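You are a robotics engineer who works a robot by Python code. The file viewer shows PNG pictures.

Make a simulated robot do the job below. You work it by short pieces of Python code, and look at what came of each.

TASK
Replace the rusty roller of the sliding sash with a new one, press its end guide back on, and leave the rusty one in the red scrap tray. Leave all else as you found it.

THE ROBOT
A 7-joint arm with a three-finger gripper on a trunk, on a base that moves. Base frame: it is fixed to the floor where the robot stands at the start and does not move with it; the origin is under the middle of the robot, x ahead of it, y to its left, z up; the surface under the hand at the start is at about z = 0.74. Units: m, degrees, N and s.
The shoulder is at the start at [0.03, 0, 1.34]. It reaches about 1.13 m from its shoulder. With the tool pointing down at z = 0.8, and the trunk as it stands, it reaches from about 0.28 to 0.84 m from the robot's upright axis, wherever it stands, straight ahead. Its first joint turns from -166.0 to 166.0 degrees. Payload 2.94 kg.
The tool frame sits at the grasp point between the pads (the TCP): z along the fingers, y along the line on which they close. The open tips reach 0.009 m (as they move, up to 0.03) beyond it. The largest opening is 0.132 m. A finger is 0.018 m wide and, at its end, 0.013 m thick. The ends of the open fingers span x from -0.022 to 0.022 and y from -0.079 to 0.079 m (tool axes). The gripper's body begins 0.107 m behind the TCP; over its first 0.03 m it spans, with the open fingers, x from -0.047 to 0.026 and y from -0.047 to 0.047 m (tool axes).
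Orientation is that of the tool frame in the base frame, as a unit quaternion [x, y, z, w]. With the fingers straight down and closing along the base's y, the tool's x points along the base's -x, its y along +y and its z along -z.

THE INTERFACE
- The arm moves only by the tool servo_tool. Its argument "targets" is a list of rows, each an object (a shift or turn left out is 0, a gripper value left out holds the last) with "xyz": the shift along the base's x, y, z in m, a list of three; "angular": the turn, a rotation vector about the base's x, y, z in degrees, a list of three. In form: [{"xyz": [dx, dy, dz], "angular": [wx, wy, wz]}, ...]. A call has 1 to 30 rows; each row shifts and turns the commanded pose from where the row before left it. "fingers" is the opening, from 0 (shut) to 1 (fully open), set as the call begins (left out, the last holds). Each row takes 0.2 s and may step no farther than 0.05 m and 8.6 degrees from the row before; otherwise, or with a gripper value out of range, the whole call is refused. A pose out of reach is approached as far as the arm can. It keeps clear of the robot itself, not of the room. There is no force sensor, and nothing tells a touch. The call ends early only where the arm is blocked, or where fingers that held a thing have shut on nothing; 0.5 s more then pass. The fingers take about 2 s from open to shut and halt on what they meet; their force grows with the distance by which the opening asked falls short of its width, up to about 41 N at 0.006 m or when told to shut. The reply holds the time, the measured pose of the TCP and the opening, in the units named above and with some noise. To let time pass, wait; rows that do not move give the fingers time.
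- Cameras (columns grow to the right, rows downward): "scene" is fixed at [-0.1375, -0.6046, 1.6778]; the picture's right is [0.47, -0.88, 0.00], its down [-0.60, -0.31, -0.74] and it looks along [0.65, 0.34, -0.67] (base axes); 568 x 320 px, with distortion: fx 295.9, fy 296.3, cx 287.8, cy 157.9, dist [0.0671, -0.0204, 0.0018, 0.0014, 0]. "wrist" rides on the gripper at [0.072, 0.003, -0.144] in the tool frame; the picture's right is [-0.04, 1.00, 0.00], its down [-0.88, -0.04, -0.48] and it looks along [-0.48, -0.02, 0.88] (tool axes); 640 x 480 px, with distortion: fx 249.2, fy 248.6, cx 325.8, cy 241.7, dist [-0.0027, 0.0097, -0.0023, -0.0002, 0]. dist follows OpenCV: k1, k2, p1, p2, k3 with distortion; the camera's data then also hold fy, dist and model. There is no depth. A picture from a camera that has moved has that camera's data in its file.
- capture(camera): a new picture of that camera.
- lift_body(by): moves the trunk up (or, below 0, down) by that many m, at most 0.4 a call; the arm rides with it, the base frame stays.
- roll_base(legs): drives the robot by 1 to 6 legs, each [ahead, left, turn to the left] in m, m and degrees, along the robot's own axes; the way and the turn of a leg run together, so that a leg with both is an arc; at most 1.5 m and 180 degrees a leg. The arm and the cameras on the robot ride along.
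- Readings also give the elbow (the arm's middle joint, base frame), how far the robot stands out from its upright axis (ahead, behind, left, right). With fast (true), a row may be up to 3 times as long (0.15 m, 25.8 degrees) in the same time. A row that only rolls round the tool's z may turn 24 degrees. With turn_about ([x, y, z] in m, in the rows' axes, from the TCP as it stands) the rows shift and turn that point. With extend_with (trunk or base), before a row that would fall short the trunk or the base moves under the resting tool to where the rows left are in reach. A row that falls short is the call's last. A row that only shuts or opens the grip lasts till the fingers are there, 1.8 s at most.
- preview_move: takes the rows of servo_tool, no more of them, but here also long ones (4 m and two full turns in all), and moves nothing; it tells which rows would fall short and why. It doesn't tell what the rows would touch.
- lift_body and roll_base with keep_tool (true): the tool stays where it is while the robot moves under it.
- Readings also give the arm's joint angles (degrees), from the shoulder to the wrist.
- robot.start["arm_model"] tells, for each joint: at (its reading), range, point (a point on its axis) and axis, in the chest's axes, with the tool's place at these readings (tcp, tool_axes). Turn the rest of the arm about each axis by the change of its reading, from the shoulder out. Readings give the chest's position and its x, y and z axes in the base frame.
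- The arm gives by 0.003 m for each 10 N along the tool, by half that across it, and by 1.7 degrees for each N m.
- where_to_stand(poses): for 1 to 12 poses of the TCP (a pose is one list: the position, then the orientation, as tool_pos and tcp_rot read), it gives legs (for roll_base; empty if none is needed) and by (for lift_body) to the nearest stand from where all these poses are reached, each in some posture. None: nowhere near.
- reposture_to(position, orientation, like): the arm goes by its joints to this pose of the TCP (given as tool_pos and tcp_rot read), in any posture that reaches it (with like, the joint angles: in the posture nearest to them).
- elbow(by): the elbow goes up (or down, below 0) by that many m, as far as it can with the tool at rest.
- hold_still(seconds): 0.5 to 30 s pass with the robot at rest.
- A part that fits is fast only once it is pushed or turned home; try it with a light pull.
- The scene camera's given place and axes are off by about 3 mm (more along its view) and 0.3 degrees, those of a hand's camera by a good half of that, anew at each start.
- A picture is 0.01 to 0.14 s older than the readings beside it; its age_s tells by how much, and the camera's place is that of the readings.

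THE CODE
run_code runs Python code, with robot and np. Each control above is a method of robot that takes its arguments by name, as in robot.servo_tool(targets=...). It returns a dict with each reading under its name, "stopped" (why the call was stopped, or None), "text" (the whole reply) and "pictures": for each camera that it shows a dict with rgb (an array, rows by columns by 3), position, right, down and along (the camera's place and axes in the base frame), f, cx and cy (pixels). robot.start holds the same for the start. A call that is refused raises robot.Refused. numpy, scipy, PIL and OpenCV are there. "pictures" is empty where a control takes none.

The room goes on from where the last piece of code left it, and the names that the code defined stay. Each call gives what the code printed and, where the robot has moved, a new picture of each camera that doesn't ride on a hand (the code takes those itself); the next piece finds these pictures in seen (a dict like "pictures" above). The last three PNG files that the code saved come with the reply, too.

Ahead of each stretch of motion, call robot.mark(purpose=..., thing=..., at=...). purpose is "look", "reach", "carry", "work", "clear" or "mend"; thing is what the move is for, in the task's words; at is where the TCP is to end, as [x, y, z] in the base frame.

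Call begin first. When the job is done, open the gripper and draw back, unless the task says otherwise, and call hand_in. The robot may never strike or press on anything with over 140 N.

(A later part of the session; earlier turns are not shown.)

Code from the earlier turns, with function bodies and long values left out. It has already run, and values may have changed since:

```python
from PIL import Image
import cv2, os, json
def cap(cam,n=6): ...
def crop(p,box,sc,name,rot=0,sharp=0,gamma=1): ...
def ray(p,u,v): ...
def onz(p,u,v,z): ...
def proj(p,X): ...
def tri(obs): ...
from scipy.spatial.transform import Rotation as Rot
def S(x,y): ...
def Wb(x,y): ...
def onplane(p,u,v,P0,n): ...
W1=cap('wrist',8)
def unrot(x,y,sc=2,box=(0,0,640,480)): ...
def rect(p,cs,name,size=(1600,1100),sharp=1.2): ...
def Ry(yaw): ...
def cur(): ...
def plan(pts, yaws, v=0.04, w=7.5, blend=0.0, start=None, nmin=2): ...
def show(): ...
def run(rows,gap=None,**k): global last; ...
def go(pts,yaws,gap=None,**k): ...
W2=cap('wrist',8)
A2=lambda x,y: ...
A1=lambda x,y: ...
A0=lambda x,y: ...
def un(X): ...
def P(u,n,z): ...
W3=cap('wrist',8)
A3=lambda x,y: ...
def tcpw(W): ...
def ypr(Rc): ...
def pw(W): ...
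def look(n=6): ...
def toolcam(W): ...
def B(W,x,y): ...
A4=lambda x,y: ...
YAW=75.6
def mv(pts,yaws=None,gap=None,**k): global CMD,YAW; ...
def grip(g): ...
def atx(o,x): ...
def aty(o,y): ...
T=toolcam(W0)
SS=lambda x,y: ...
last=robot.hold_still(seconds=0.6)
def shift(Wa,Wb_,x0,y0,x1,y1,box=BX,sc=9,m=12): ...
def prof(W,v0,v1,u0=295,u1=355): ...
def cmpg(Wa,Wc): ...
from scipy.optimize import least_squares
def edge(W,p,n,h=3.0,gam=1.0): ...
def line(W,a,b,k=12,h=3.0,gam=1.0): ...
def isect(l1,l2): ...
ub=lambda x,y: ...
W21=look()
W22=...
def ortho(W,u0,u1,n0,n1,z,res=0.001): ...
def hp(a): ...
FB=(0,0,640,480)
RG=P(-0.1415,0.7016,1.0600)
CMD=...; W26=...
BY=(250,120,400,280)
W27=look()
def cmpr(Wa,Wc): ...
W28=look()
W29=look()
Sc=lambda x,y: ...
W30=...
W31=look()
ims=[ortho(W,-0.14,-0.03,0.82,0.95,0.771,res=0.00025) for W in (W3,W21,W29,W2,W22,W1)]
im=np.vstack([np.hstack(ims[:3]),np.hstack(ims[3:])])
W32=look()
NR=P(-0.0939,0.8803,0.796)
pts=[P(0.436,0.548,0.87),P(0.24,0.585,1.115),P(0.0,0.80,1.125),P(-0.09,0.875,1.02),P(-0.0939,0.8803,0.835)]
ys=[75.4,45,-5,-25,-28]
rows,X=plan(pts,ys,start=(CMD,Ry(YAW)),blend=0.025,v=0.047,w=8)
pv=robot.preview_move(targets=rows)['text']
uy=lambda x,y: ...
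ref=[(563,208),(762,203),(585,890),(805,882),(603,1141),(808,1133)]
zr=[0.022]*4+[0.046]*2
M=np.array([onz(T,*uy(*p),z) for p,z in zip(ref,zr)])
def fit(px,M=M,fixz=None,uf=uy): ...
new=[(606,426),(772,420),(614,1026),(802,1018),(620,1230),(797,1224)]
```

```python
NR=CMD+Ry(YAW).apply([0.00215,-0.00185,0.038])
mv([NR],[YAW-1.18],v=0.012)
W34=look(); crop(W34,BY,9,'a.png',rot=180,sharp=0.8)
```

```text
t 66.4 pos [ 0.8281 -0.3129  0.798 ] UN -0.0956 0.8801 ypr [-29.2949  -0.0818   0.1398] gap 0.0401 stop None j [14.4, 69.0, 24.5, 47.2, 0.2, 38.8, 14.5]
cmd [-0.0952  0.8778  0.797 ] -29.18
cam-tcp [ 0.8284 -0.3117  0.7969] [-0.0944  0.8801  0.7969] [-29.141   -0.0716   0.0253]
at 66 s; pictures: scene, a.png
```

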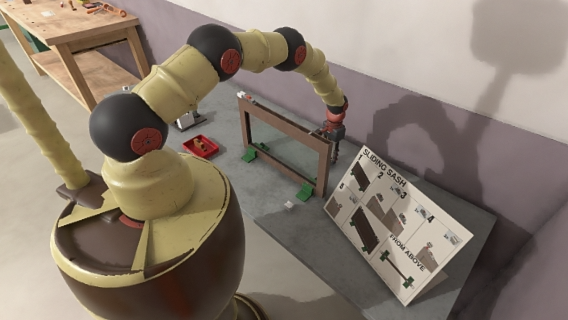

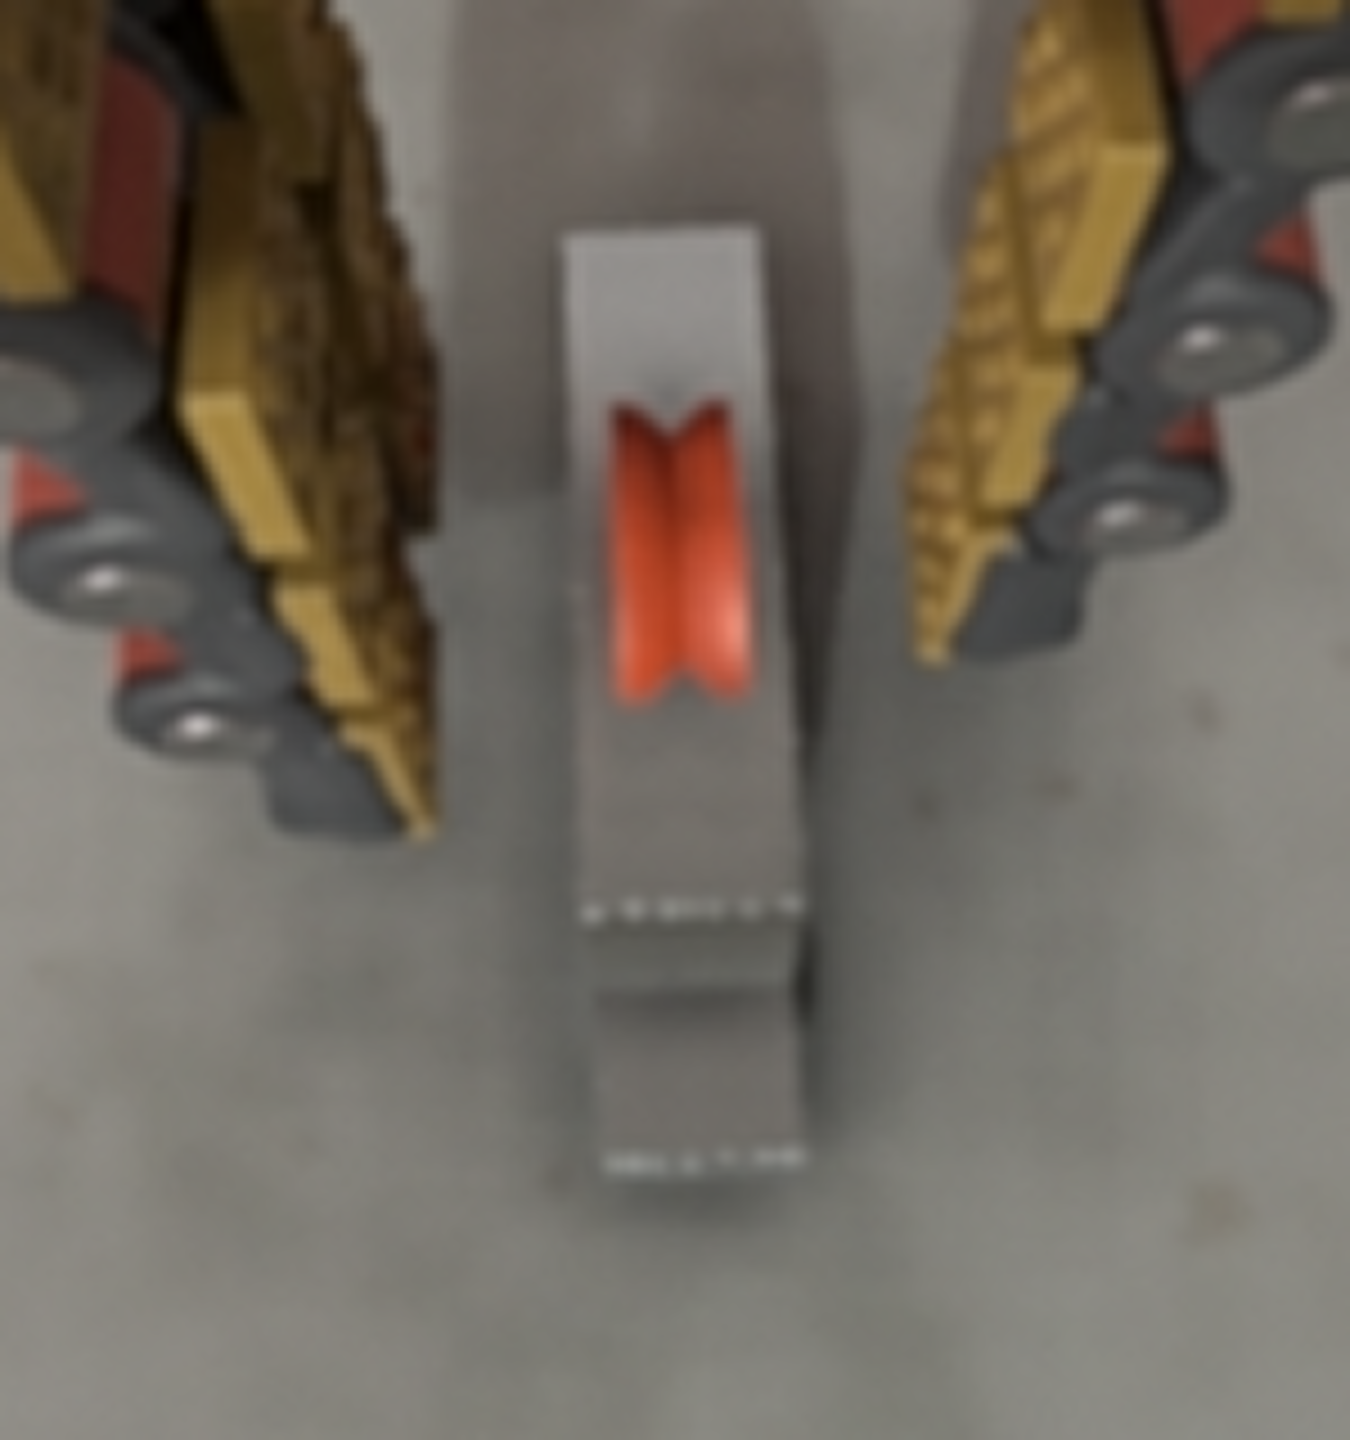

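```python
q,e=fit([(562,231),(760,225),(584,914),(806,906),(603,1165),(807,1157)]); print(q,e)
NR=CMD+Ry(YAW).apply([q[0]/1000,0,0])
mv([NR],gap=0)
W35=look(); crop(W35,BY,9,'a.png',rot=180,sharp=0.8)
```

```text
[ 1.61    0.1449  1.0355 -0.0874] [ 0.04  0.09 -0.06  0.01 -0.07 -0.16  0.17 -0.12  0.01  0.09 -0.09  0.13]
t 67.9 pos [ 0.8259 -0.3106  0.7981] UN -0.0939 0.8774 ypr [-29.2949  -0.0818   0.1398] gap 0.0166 stop None j [14.4, 68.7, 24.8, 47.6, 0.3, 38.5, 14.5]
cmd [-0.0948  0.8762  0.797 ] -29.18
cam-tcp [ 0.8257 -0.3115  0.7963] [-0.0948  0.8774  0.7963] [-29.1489   0.0499  -0.016 ]
at 68 s; pictures: scene, a.png
```

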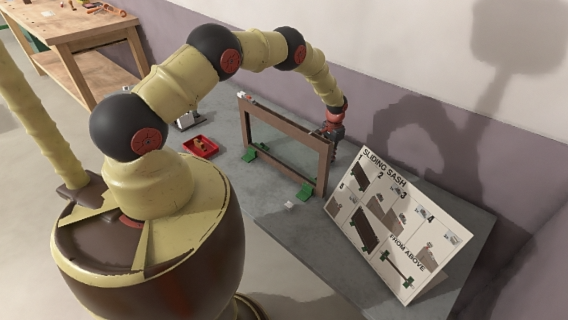

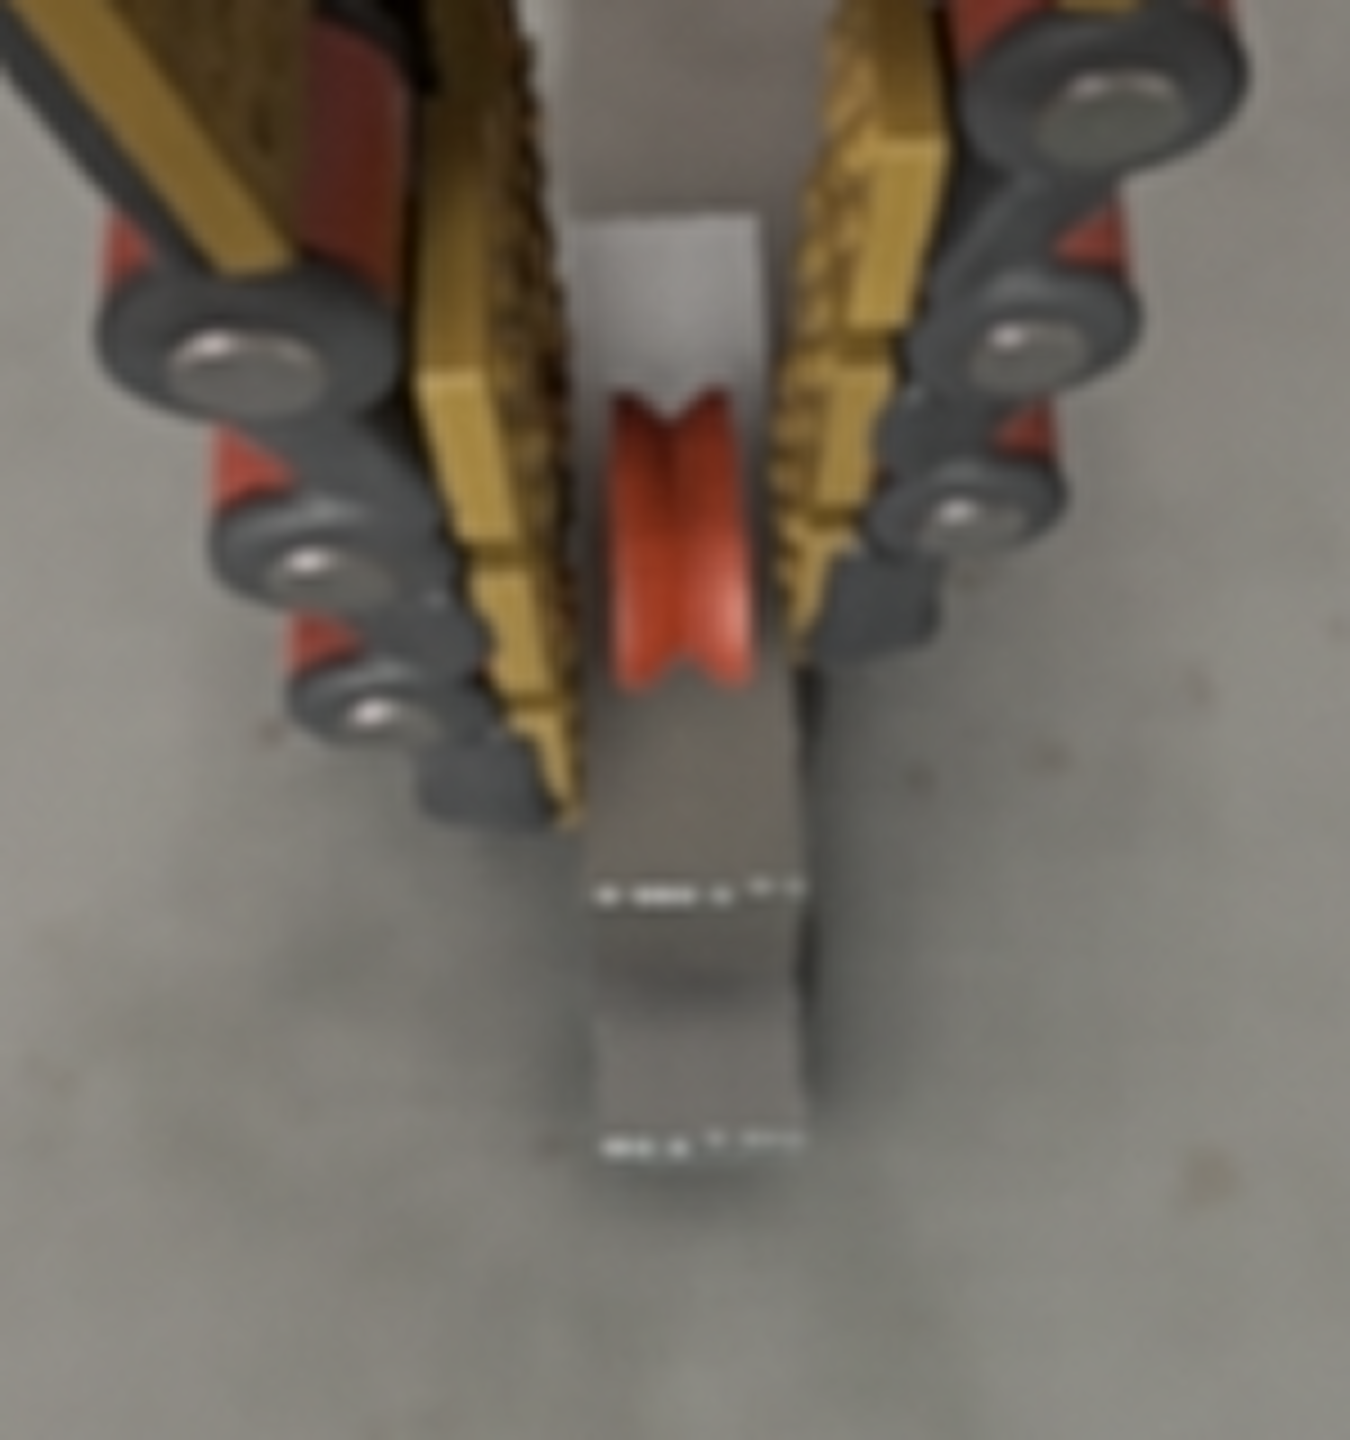

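```python
robot.mark(purpose='carry',thing='new roller',at=list(map(float,RG)))
pts=[P(-0.095,0.876,0.85),P(-0.11,0.83,1.11),P(-0.1415,0.7016,1.125),RG+[0,0,0.036]]; ys=[-27,38,73,75.4]
rows,X=plan(pts,ys,start=(CMD,Ry(YAW)),blend=0.015,v=0.04,w=10)
print(np.array([un(x) for x in X]))
pv=robot.preview_move(targets=rows)['text']; print(len(rows),pv)
if 'every row' in pv:
    mv(pts,ys,blend=0.015,v=0.04,w=10)
    W36=look(10); crop(W36,BY,9,'a.png',rot=180,sharp=0.8,gamma=0.8); print(last['chest axes'],last['chest position']); cmpr(W29,W36)
```

```text
[[-0.0948  0.8762  0.797 ]
 [-0.0948  0.8762  0.8095]
 [-0.095   0.8759  0.8344]
 [-0.0963  0.8721  0.8715]
 [-0.0984  0.8657  0.9083]
 [-0.1005  0.8592  0.945 ]
 [-0.1026  0.8527  0.9818]
 [-0.1047  0.8462  1.0186]
 [-0.1069  0.8397  1.0554]
 [-0.1091  0.8325  1.0915]
 [-0.1145  0.8118  1.1115]
 [-0.1228  0.778   1.1161]
 [-0.1312  0.7436  1.1201]
 [-0.139   0.7118  1.1211]
 [-0.1413  0.7025  1.1074]
 [-0.1415  0.7016  1.096 ]]
15 every row is in reach
Traceback (most recent call last):
  File "code48", line 8, in <module>
    mv(pts,ys,blend=0.015,v=0.04,w=10)
    ~~^^^^^^^^^^^^^^^^^^^^^^^^^^^^^^^^
  File "code15", line 6, in mv
    rr=go(pts,yaws,gap=gap,start=(CMD,YAW if isinstance(YAW,Rot) else Ry(YAW)),**k); CMD=np.array(pts[-1],float); YAW=yaws[-1]; print('cmd',un(CMD),YAW); return rr
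  File "code8", line 29, in go
    rows,X=plan(pts,yaws,**k); return run(rows,gap)
                                      ~~~^^^^^^^^^^
  File "code8", line 27, in run
    last=robot.servo_tool(targets=rows,**k); show(); return last
Refused: row 4 steps farther than a row can; nothing moved
at 68 s; pictures: scene
```

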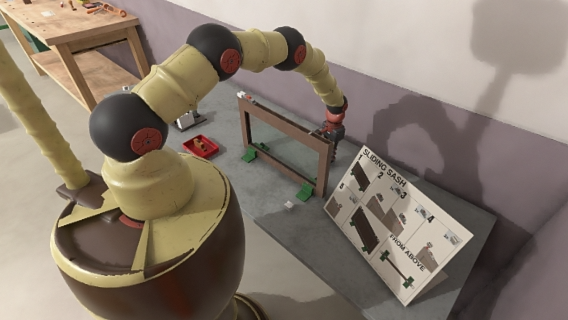

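```python
mv(pts,ys,blend=0.015,v=0.04,w=8.3)
W36=look(10); crop(W36,BY,9,'a.png',rot=180,sharp=0.8,gamma=0.8); print(last['chest axes'],last['chest position']); cmpr(W29,W36)
```

```text
t 72.4 pos [ 0.6456 -0.3124  1.0964] UN -0.1408 0.7033 ypr [75.6192 -0.05    0.2513] gap 0.0166 stop None j [19.3, 16.2, 34.5, 90.9, 0.2, 38.4, -95.1]
cmd [-0.1415  0.7016  1.096 ] 75.4
cam-tcp [ 0.6461 -0.3134  1.0953] [-0.1417  0.704   1.0953] [75.663  -0.1119  0.1909]
[[1.0, -0.0007, -0.0047], [0.0007, 1.0, 0.0005], [0.0047, -0.0005, 1.0]] [0.0965, -0.1307, 1.3393]
roller far (0.375, -0.375, 0.814) wheel (3.25, 0.0, 0.58) sash end (0.875, 0.375, 0.983) cap (0.0, 0.0, 1.0)
at 72 s; pictures: scene, a.png
```

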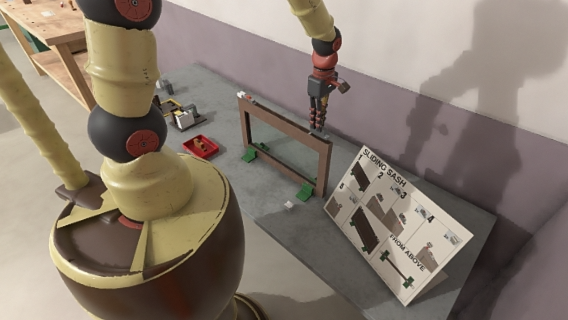

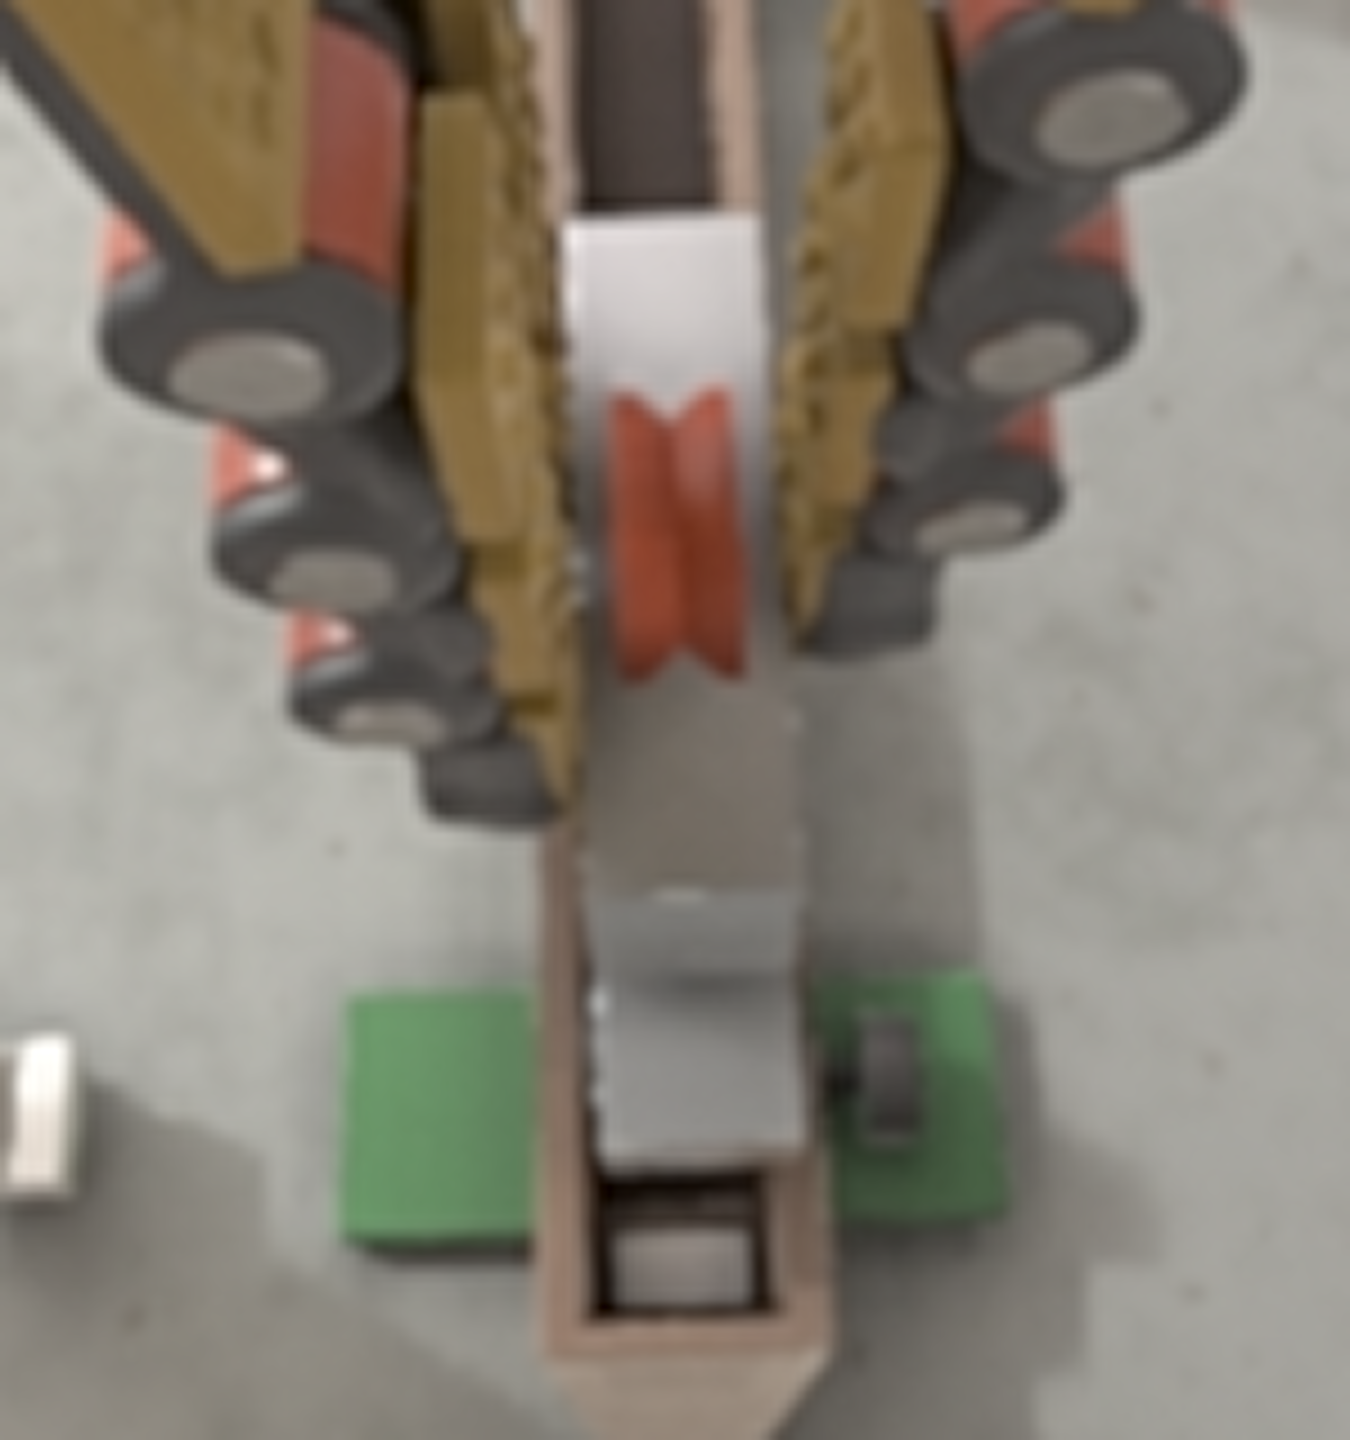

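```python
def railfit(W,z,xs_far=np.arange(-0.17,-0.075,0.003),xs_near=np.arange(0.047,0.0535,0.0007),y0=-0.0015):
    out=[]
    for xs,hws in ((xs_far,(0.009,0.013)),(xs_near,(0.009,0.013))):
        for hw in hws:
            ys_=[]
            for sgn in (1,-1):
                v=[]
                for x in xs:
                    p=proj(T,[x,y0+sgn*hw,z])[0]
                    for it in range(2): p=edge(W,p,np.array([1.,0]),h=2.0)[0]
                    v.append(onz(T,*p,z)[1])
                ys_.append(np.mean(np.sort(v)[1:-1]))
            out.append((round(np.mean(ys_)*1000,2),round((ys_[0]-ys_[1])*1000,1)))
    v=[]
    for y in np.arange(-0.006,0.0061,0.001):
        p=proj(T,[0.0545,y0+y,z])[0]
        for it in range(3): p=edge(W,p,np.array([0.,1]),h=1.5)[0]
        v.append(onz(T,*p,z)[0])
    return out,round(np.median(v)*1000,2)
for n,W,z in (('26',W26,0.034),('27',W27,0.034),('28',W28,0.041),('29',W29,0.070),('36',W36,0.070)): print(n,railfit(W,z))
print('far rail',shift(W29,W36,500,-300,790,150,BY,m=2),'end',shift(W29,W36,520,1240,860,1400,BY,m=3))
print(fit([(563,218),(757,213),(585,897),(804,888),(603,1148),(807,1140)]))
```

```text
26 ([(np.float64(-1.92), np.float64(17.3)), (np.float64(-2.19), np.float64(25.7)), (np.float64(-0.89), np.float64(17.3)), (np.float64(-0.78), np.float64(26.0))], np.float64(54.2))
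27 ([(np.float64(-1.96), np.float64(17.3)), (np.float64(-2.14), np.float64(25.7)), (np.float64(-0.94), np.float64(17.3)), (np.float64(-0.77), np.float64(26.1))], np.float64(54.16))
28 ([(np.float64(-1.9), np.float64(17.1)), (np.float64(-2.1), np.float64(25.9)), (np.float64(-0.89), np.float64(17.0)), (np.float64(-0.87), np.float64(26.1))], np.float64(54.32))
29 ([(np.float64(-1.56), np.float64(16.7)), (np.float64(-1.64), np.float64(26.0)), (np.float64(-0.69), np.float64(17.2)), (np.float64(-0.56), np.float64(25.7))], np.float64(54.4))
36 ([(np.float64(-1.17), np.float64(16.6)), (np.float64(-1.39), np.float64(25.8)), (np.float64(-1.67), np.float64(20.9)), (np.float64(-0.84), np.float64(24.4))], np.float64(54.05))
far rail (0.375, 0.125, 0.99) end (0.875, 0.375, 0.985)
(array([ 0.2717,  0.1369,  1.178 , -0.1583]), array([ 0.21, -0.  , -0.24,  0.05,  0.02, -0.11,  0.04, -0.16, -0.03,
        0.1 , -0.02,  0.16]))
at 72 s; pictures: none, as the robot has not moved
```

```python
RI=RG+Ry(75.4).apply([-0.0005,0.0007,0])
mv([RI+[0,0,0.0285]],[75.25],v=0.004)
W37=look(10); crop(W37,BY,9,'a.png',rot=180,sharp=0.8,gamma=0.8); print(last['chest axes'])
def torth(W,z,x0,x1,y0=-0.018,y1=0.015,res=0.0001):
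    xx,yy=np.meshgrid(np.arange(x0,x1,res),np.arange(y0,y1,res),indexing='ij')
    px=proj(T,np.stack([xx,yy,0*xx+z],-1).reshape(-1,3)).reshape(*xx.shape,2).astype(np.float32)
    return cv2.remap(W['rgb'].astype(np.float32),px[...,0],px[...,1],cv2.INTER_CUBIC)
def toff(Wa,za,Wc,zc,x0,x1,m=0.003):
    a=torth(Wa,za,x0,x1); b=torth(Wc,zc,x0-m,x1+m,-0.018-m,0.015+m)
    res=cv2.matchTemplate(b,a,cv2.TM_CCOEFF_NORMED);_,mx,_,l=cv2.minMaxLoc(res)
    return round(l[1]*0.1-m*1000,2),round(l[0]*0.1-m*1000,2),round(mx,3)
for n,W,z in (('28',W28,0.041),('29',W29,0.070),('36',W36,0.070),('37',W37,0.0625)):
    print(n,'near',toff(W27,0.034,W,z,0.051,0.060),'far',toff(W27,0.034,W,z,-0.15,-0.09)[1:])
```

```text
t 74.4 pos [ 0.6437 -0.3129  1.0897] UN -0.1418 0.7015 ypr [75.6192 -0.0703  0.0905] gap 0.0166 stop None j [19.2, 16.5, 34.9, 91.0, 0.2, 37.5, -95.0]
cmd [-0.141   0.7009  1.0885] 75.25
cam-tcp [ 0.6444 -0.3124  1.0889] [-0.1411  0.7021  1.0889] [75.5565 -0.1956 -0.047 ]
[[1.0, -0.0007, -0.0047], [0.0007, 1.0, 0.0005], [0.0047, -0.0005, 1.0]]
28 near (0.1, -0.1, 0.988) far (0.0, 0.996)
29 near (0.2, 0.4, 0.954) far (0.5, 0.906)
36 near (0.0, 1.1, 0.948) far (1.0, 0.903)
37 near (0.5, -0.2, 0.973) far (-0.4, 0.944)
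at 74 s; pictures: scene, a.png
```

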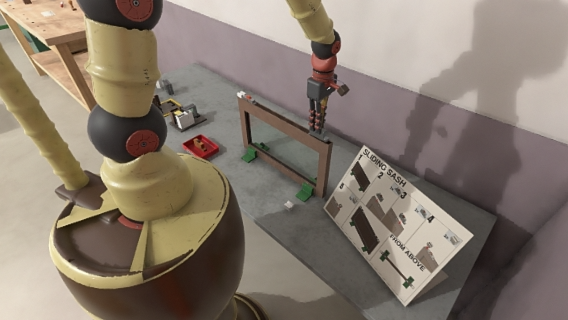

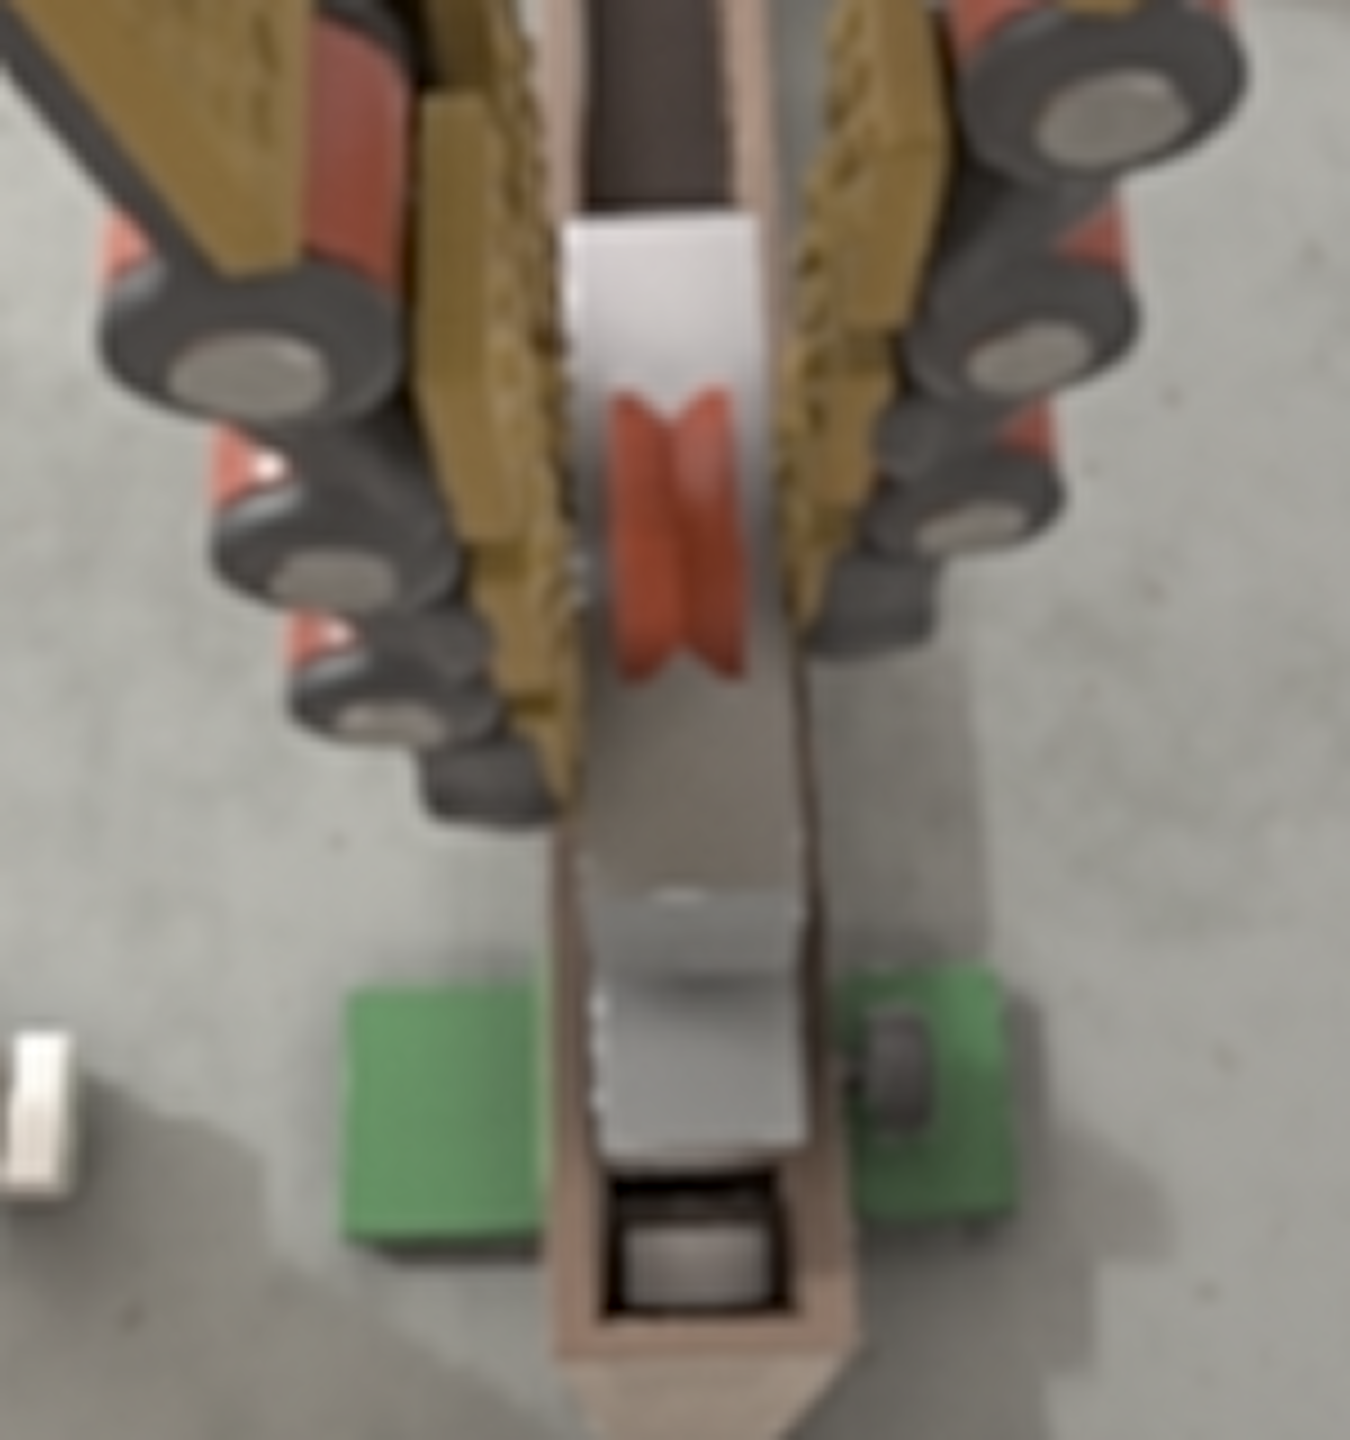

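```python
RI=RI+Ry(75.4).apply([0.0001,-0.0003,0])
mv([RI+[0,0,0.027],RI+[0,0,0.019]],v=0.002)
W38=look(10); crop(W38,BY,9,'a.png',rot=180,sharp=0.8,gamma=0.8); print(last['chest axes']); cmpr(W37,W38)
print('near',toff(W27,0.034,W38,0.053,0.051,0.060),'far',toff(W27,0.034,W38,0.053,-0.15,-0.09)[1:])
```

```text
t 75.8 pos [ 0.6438 -0.3128  1.0798] UN -0.1416 0.7016 ypr [75.4584 -0.0496  0.2514] gap 0.0166 stop None j [19.2, 17.3, 35.3, 90.7, 0.2, 36.8, -95.0]
cmd [-0.1411  0.7012  1.079 ] 75.25
cam-tcp [ 0.6436 -0.3138  1.0799] [-0.1426  0.7017  1.0799] [75.6061 -0.0618  0.1478]
[[1.0, -0.0007, -0.0047], [0.0007, 1.0, 0.0005], [0.0047, -0.0005, 1.0]]
roller far (-0.125, 0.0, 0.999) wheel (0.0, 0.0, 0.999) sash end (0.25, 1.625, 0.948) cap (0.0, 0.0, 1.0)
near (0.1, 0.0, 0.982) far (-0.3, 0.974)
at 76 s; pictures: scene, a.png
```

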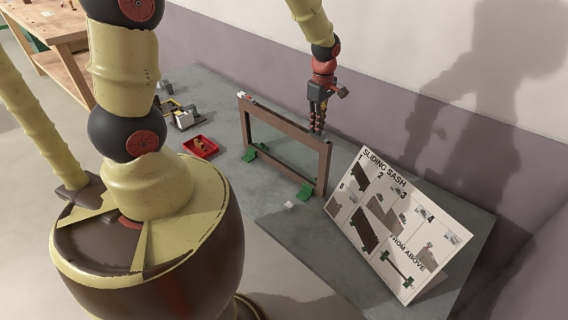

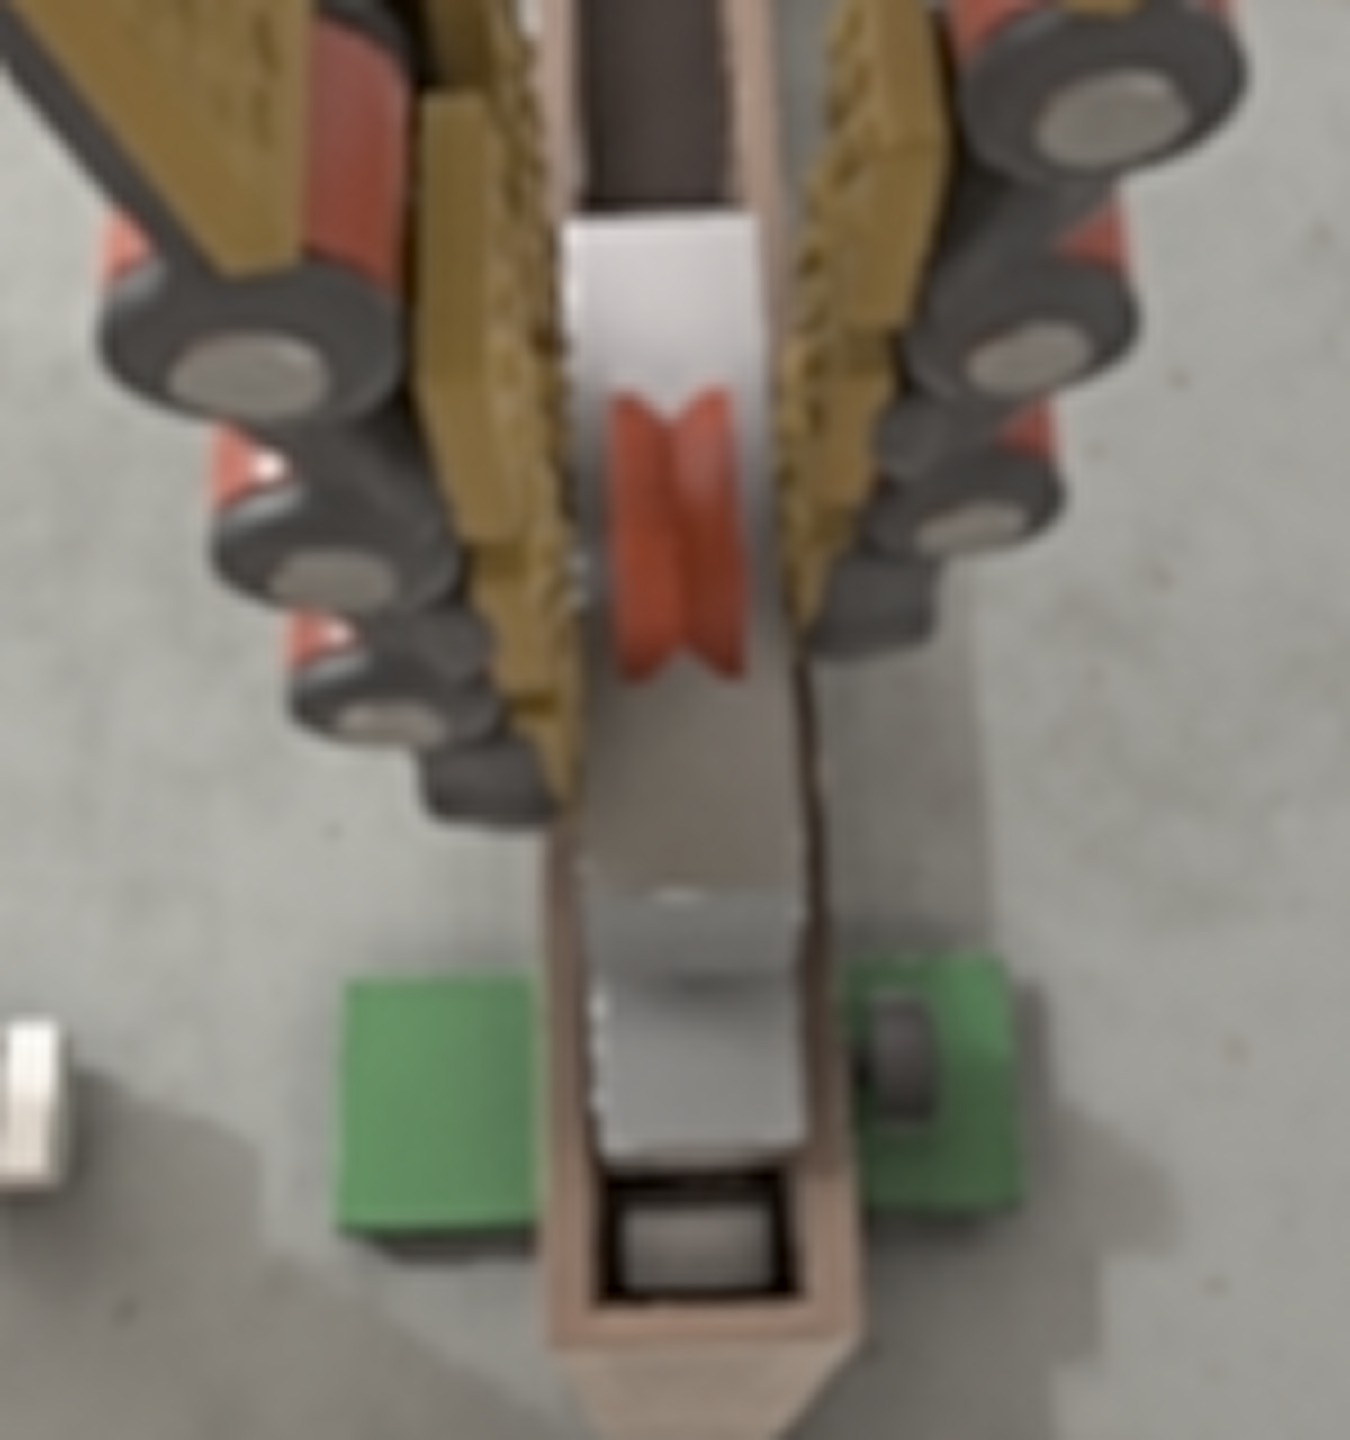

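```python
mv([RI+[0,0,0.0]],v=0.003)
W39=look(10); crop(W39,BY,9,'a.png',rot=180,sharp=0.8,gamma=0.8); print(last['chest axes']); cmpr(W37,W39)
print('near',toff(W27,0.034,W39,0.035,0.051,0.060),'far',toff(W27,0.034,W39,0.035,-0.15,-0.09)[1:])
```

```text
t 77.9 pos [ 0.6438 -0.3125  1.0612] UN -0.1414 0.7015 ypr [75.6192 -0.0703  0.0905] gap 0.0166 stop None j [19.3, 18.7, 36.1, 90.3, 0.3, 34.9, -95.1]
cmd [-0.1411  0.7012  1.06  ] 75.25
cam-tcp [ 0.6457 -0.3133  1.0607] [-0.1416  0.7036  1.0607] [75.5281 -0.2122 -0.0536]
[[1.0, -0.0007, -0.0048], [0.0007, 1.0, 0.0004], [0.0048, -0.0005, 1.0]]
roller far (-0.125, 0.0, 0.991) wheel (0.125, 0.0, 0.999) sash end (-0.375, 4.5, 0.81) cap (0.0, 0.0, 0.999)
near (0.0, -0.3, 0.997) far (-0.4, 0.994)
at 78 s; pictures: scene, a.png
```

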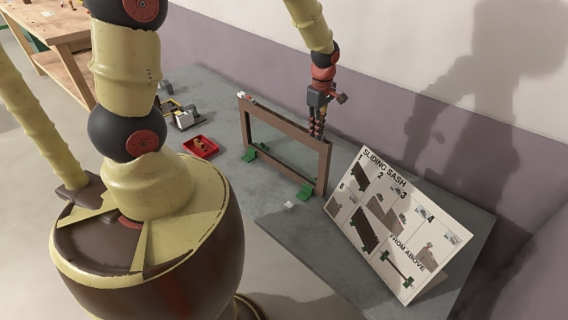

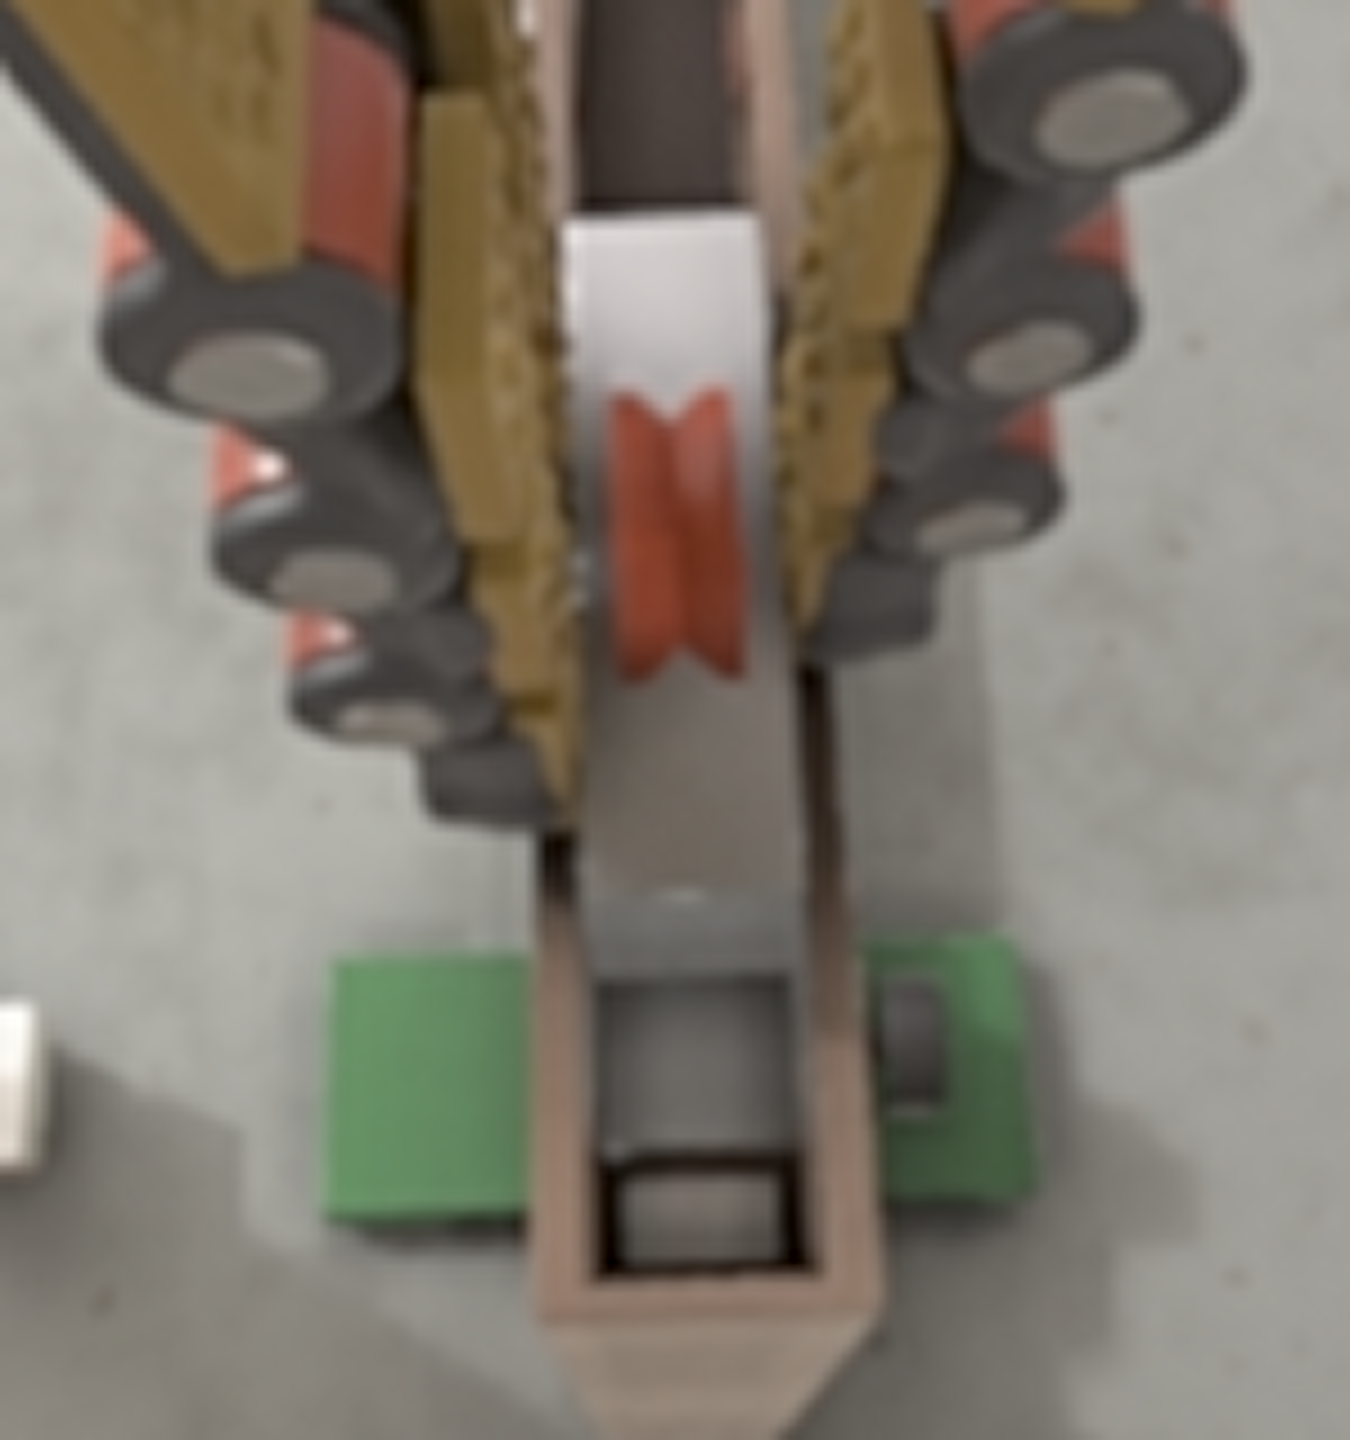

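```python
robot.mark(purpose='work',thing='new roller',at=list(map(float,RI)))
mv([RI+[0,0,-0.006]],v=0.002)
W40=look(10); print(last['chest axes']); cmpr(W39,W40)
def bg(Wa,Wc): print('foot',shift(Wa,Wc,300,930,520,1260,BY,m=4),'end',shift(Wa,Wc,520,1240,900,1400,BY,m=4))
bg(W39,W40)
mv([RI+[0,0,0.0025]],v=0.003)
W41=look(10); print(last['chest axes']); cmpr(W40,W41); bg(W40,W41)
crop(W41,BY,9,'a.png',rot=180,sharp=0.8,gamma=0.8)
```

```text
t 79.1 pos [ 0.6437 -0.3113  1.0592] UN -0.1402 0.7011 ypr [75.4588  0.1111  0.2308] gap 0.0166 stop None j [19.2, 19.1, 36.1, 89.9, -0.1, 34.9, -94.7]
cmd [-0.1411  0.7012  1.054 ] 75.25
cam-tcp [ 0.6439 -0.3132  1.0594] [-0.142   0.7018  1.0594] [75.5751  0.0008  0.0752]
[[1.0, -0.0007, -0.0036], [0.0007, 1.0, 0.0001], [0.0036, -0.0001, 1.0]]
roller far (-0.125, 0.0, 1.0) wheel (0.0, 0.0, 1.0) sash end (-0.125, 0.125, 0.995) cap (0.0, 0.0, 0.999)
foot (0.125, 0.625, 0.991) end (-0.125, 0.125, 0.997)
t 80.4 pos [ 0.6437 -0.3123  1.0627] UN -0.1412 0.7014 ypr [75.6192 -0.0703  0.0905] gap 0.0166 stop None j [19.3, 18.5, 36.0, 90.3, 0.3, 35.0, -95.1]
cmd [-0.1411  0.7012  1.0625] 75.25
cam-tcp [ 0.6437 -0.3134  1.0613] [-0.1423  0.7016  1.0613] [75.5757 -0.1752  0.0113]
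[[1.0, -0.0006, -0.0046], [0.0007, 1.0, 0.0005], [0.0046, -0.0005, 1.0]]
roller far (0.125, 0.0, 0.998) wheel (0.0, 0.0, 0.999) sash end (0.625, -0.375, 0.988) cap (0.0, 0.0, 0.999)
foot (0.125, -0.75, 0.994) end (0.625, -0.375, 0.992)
at 80 s; pictures: scene, a.png
```

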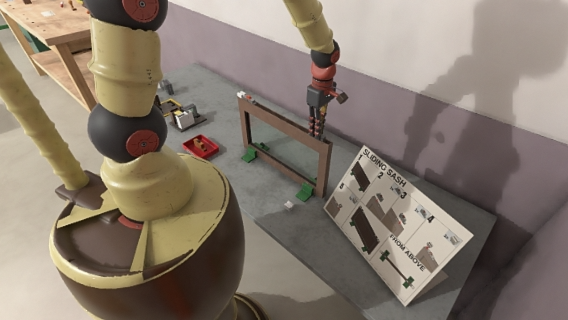

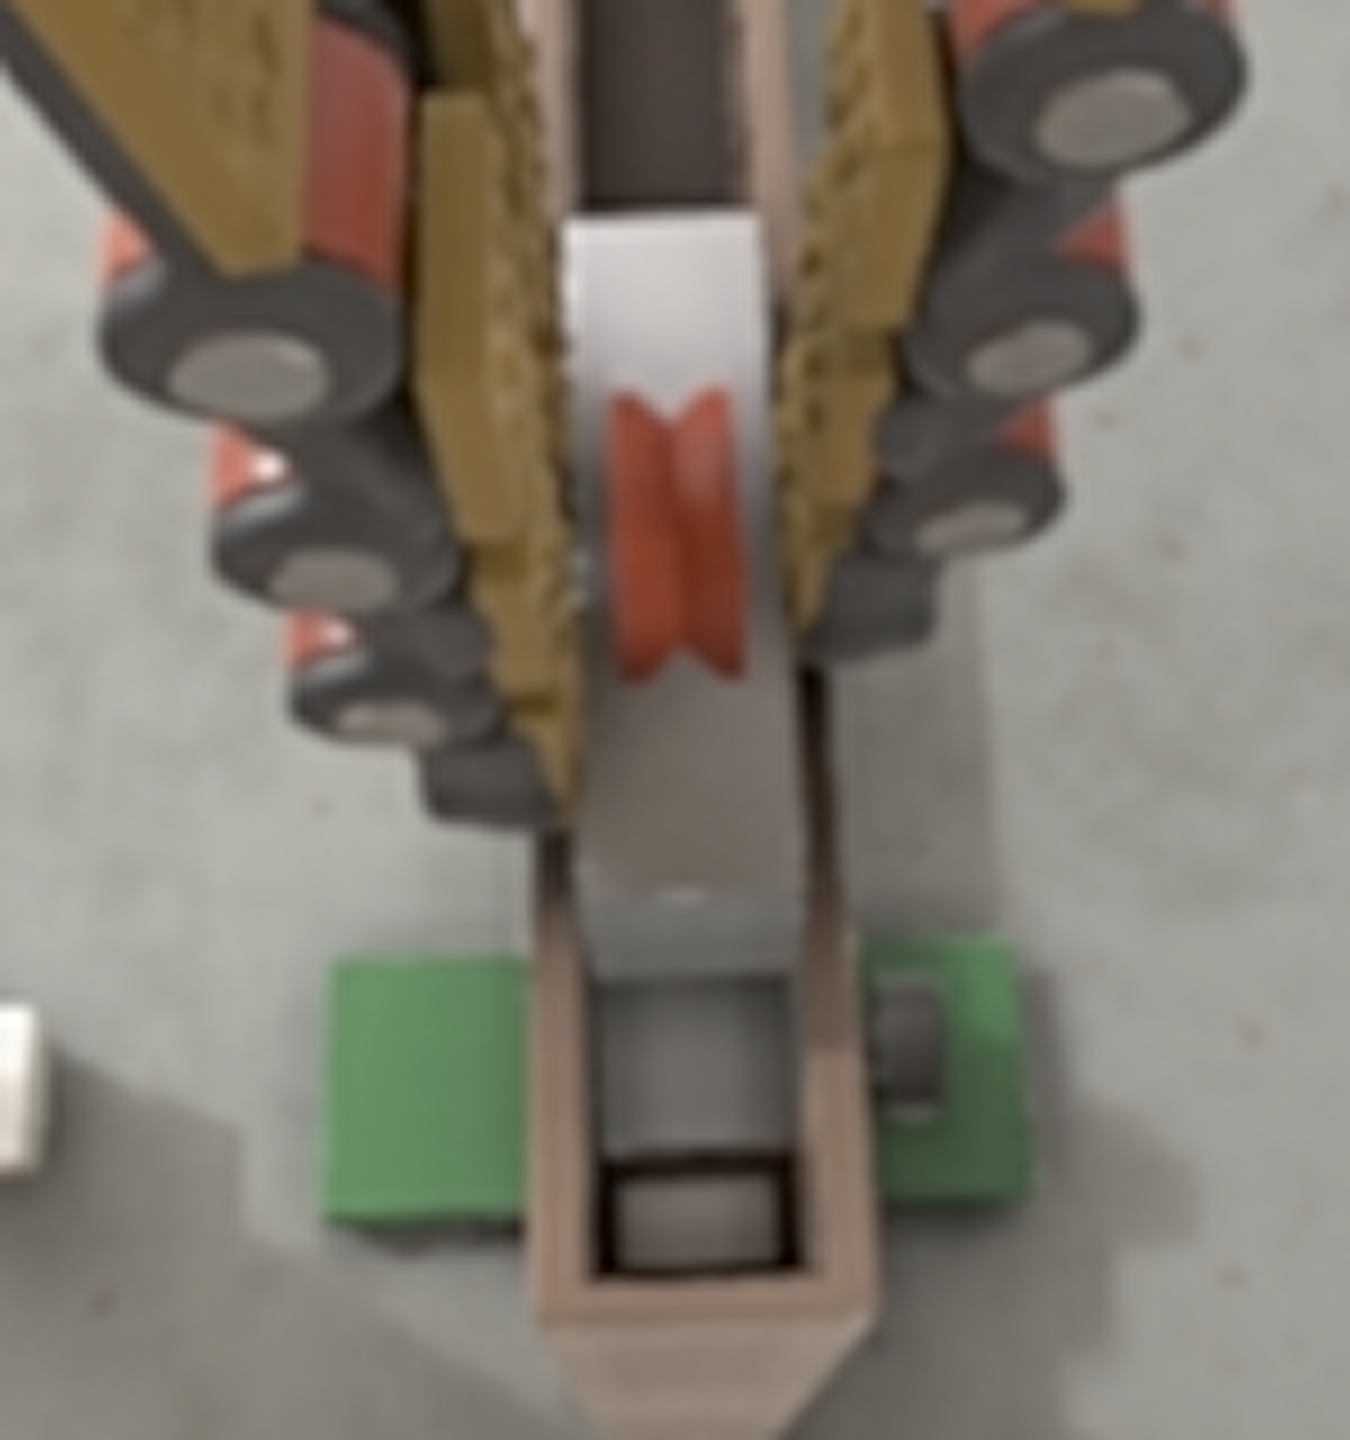

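```python
mv([RI+[0,0,0.028]],v=0.007)
W42=look(8)
o1=toff(W27,0.034,W42,0.0625,0.051,0.060); o2=toff(W27,0.034,W42,0.0625,-0.15,-0.09); print(o1,o2); cmpr(W37,W42)
crop(W42,BY,9,'a.png',rot=180,sharp=0.8,gamma=0.8)
```

```text
t 81.9 pos [ 0.6438 -0.311   1.0892] UN -0.1399 0.7012 ypr [75.6192 -0.0703  0.0905] gap 0.0166 stop None j [19.3, 16.5, 34.9, 91.0, 0.2, 37.5, -95.0]
cmd [-0.1411  0.7012  1.088 ] 75.25
cam-tcp [ 0.6438 -0.3131  1.0882] [-0.142   0.7017  1.0882] [75.4888 -0.0921 -0.002 ]
(0.2, -0.2, 0.969) (-3.0, -0.5, 0.938)
roller far (-0.125, 0.0, 1.0) wheel (0.0, 0.0, 1.0) sash end (0.0, 0.5, 0.994) cap (0.0, 0.0, 1.0)
at 82 s; pictures: scene, a.png
```

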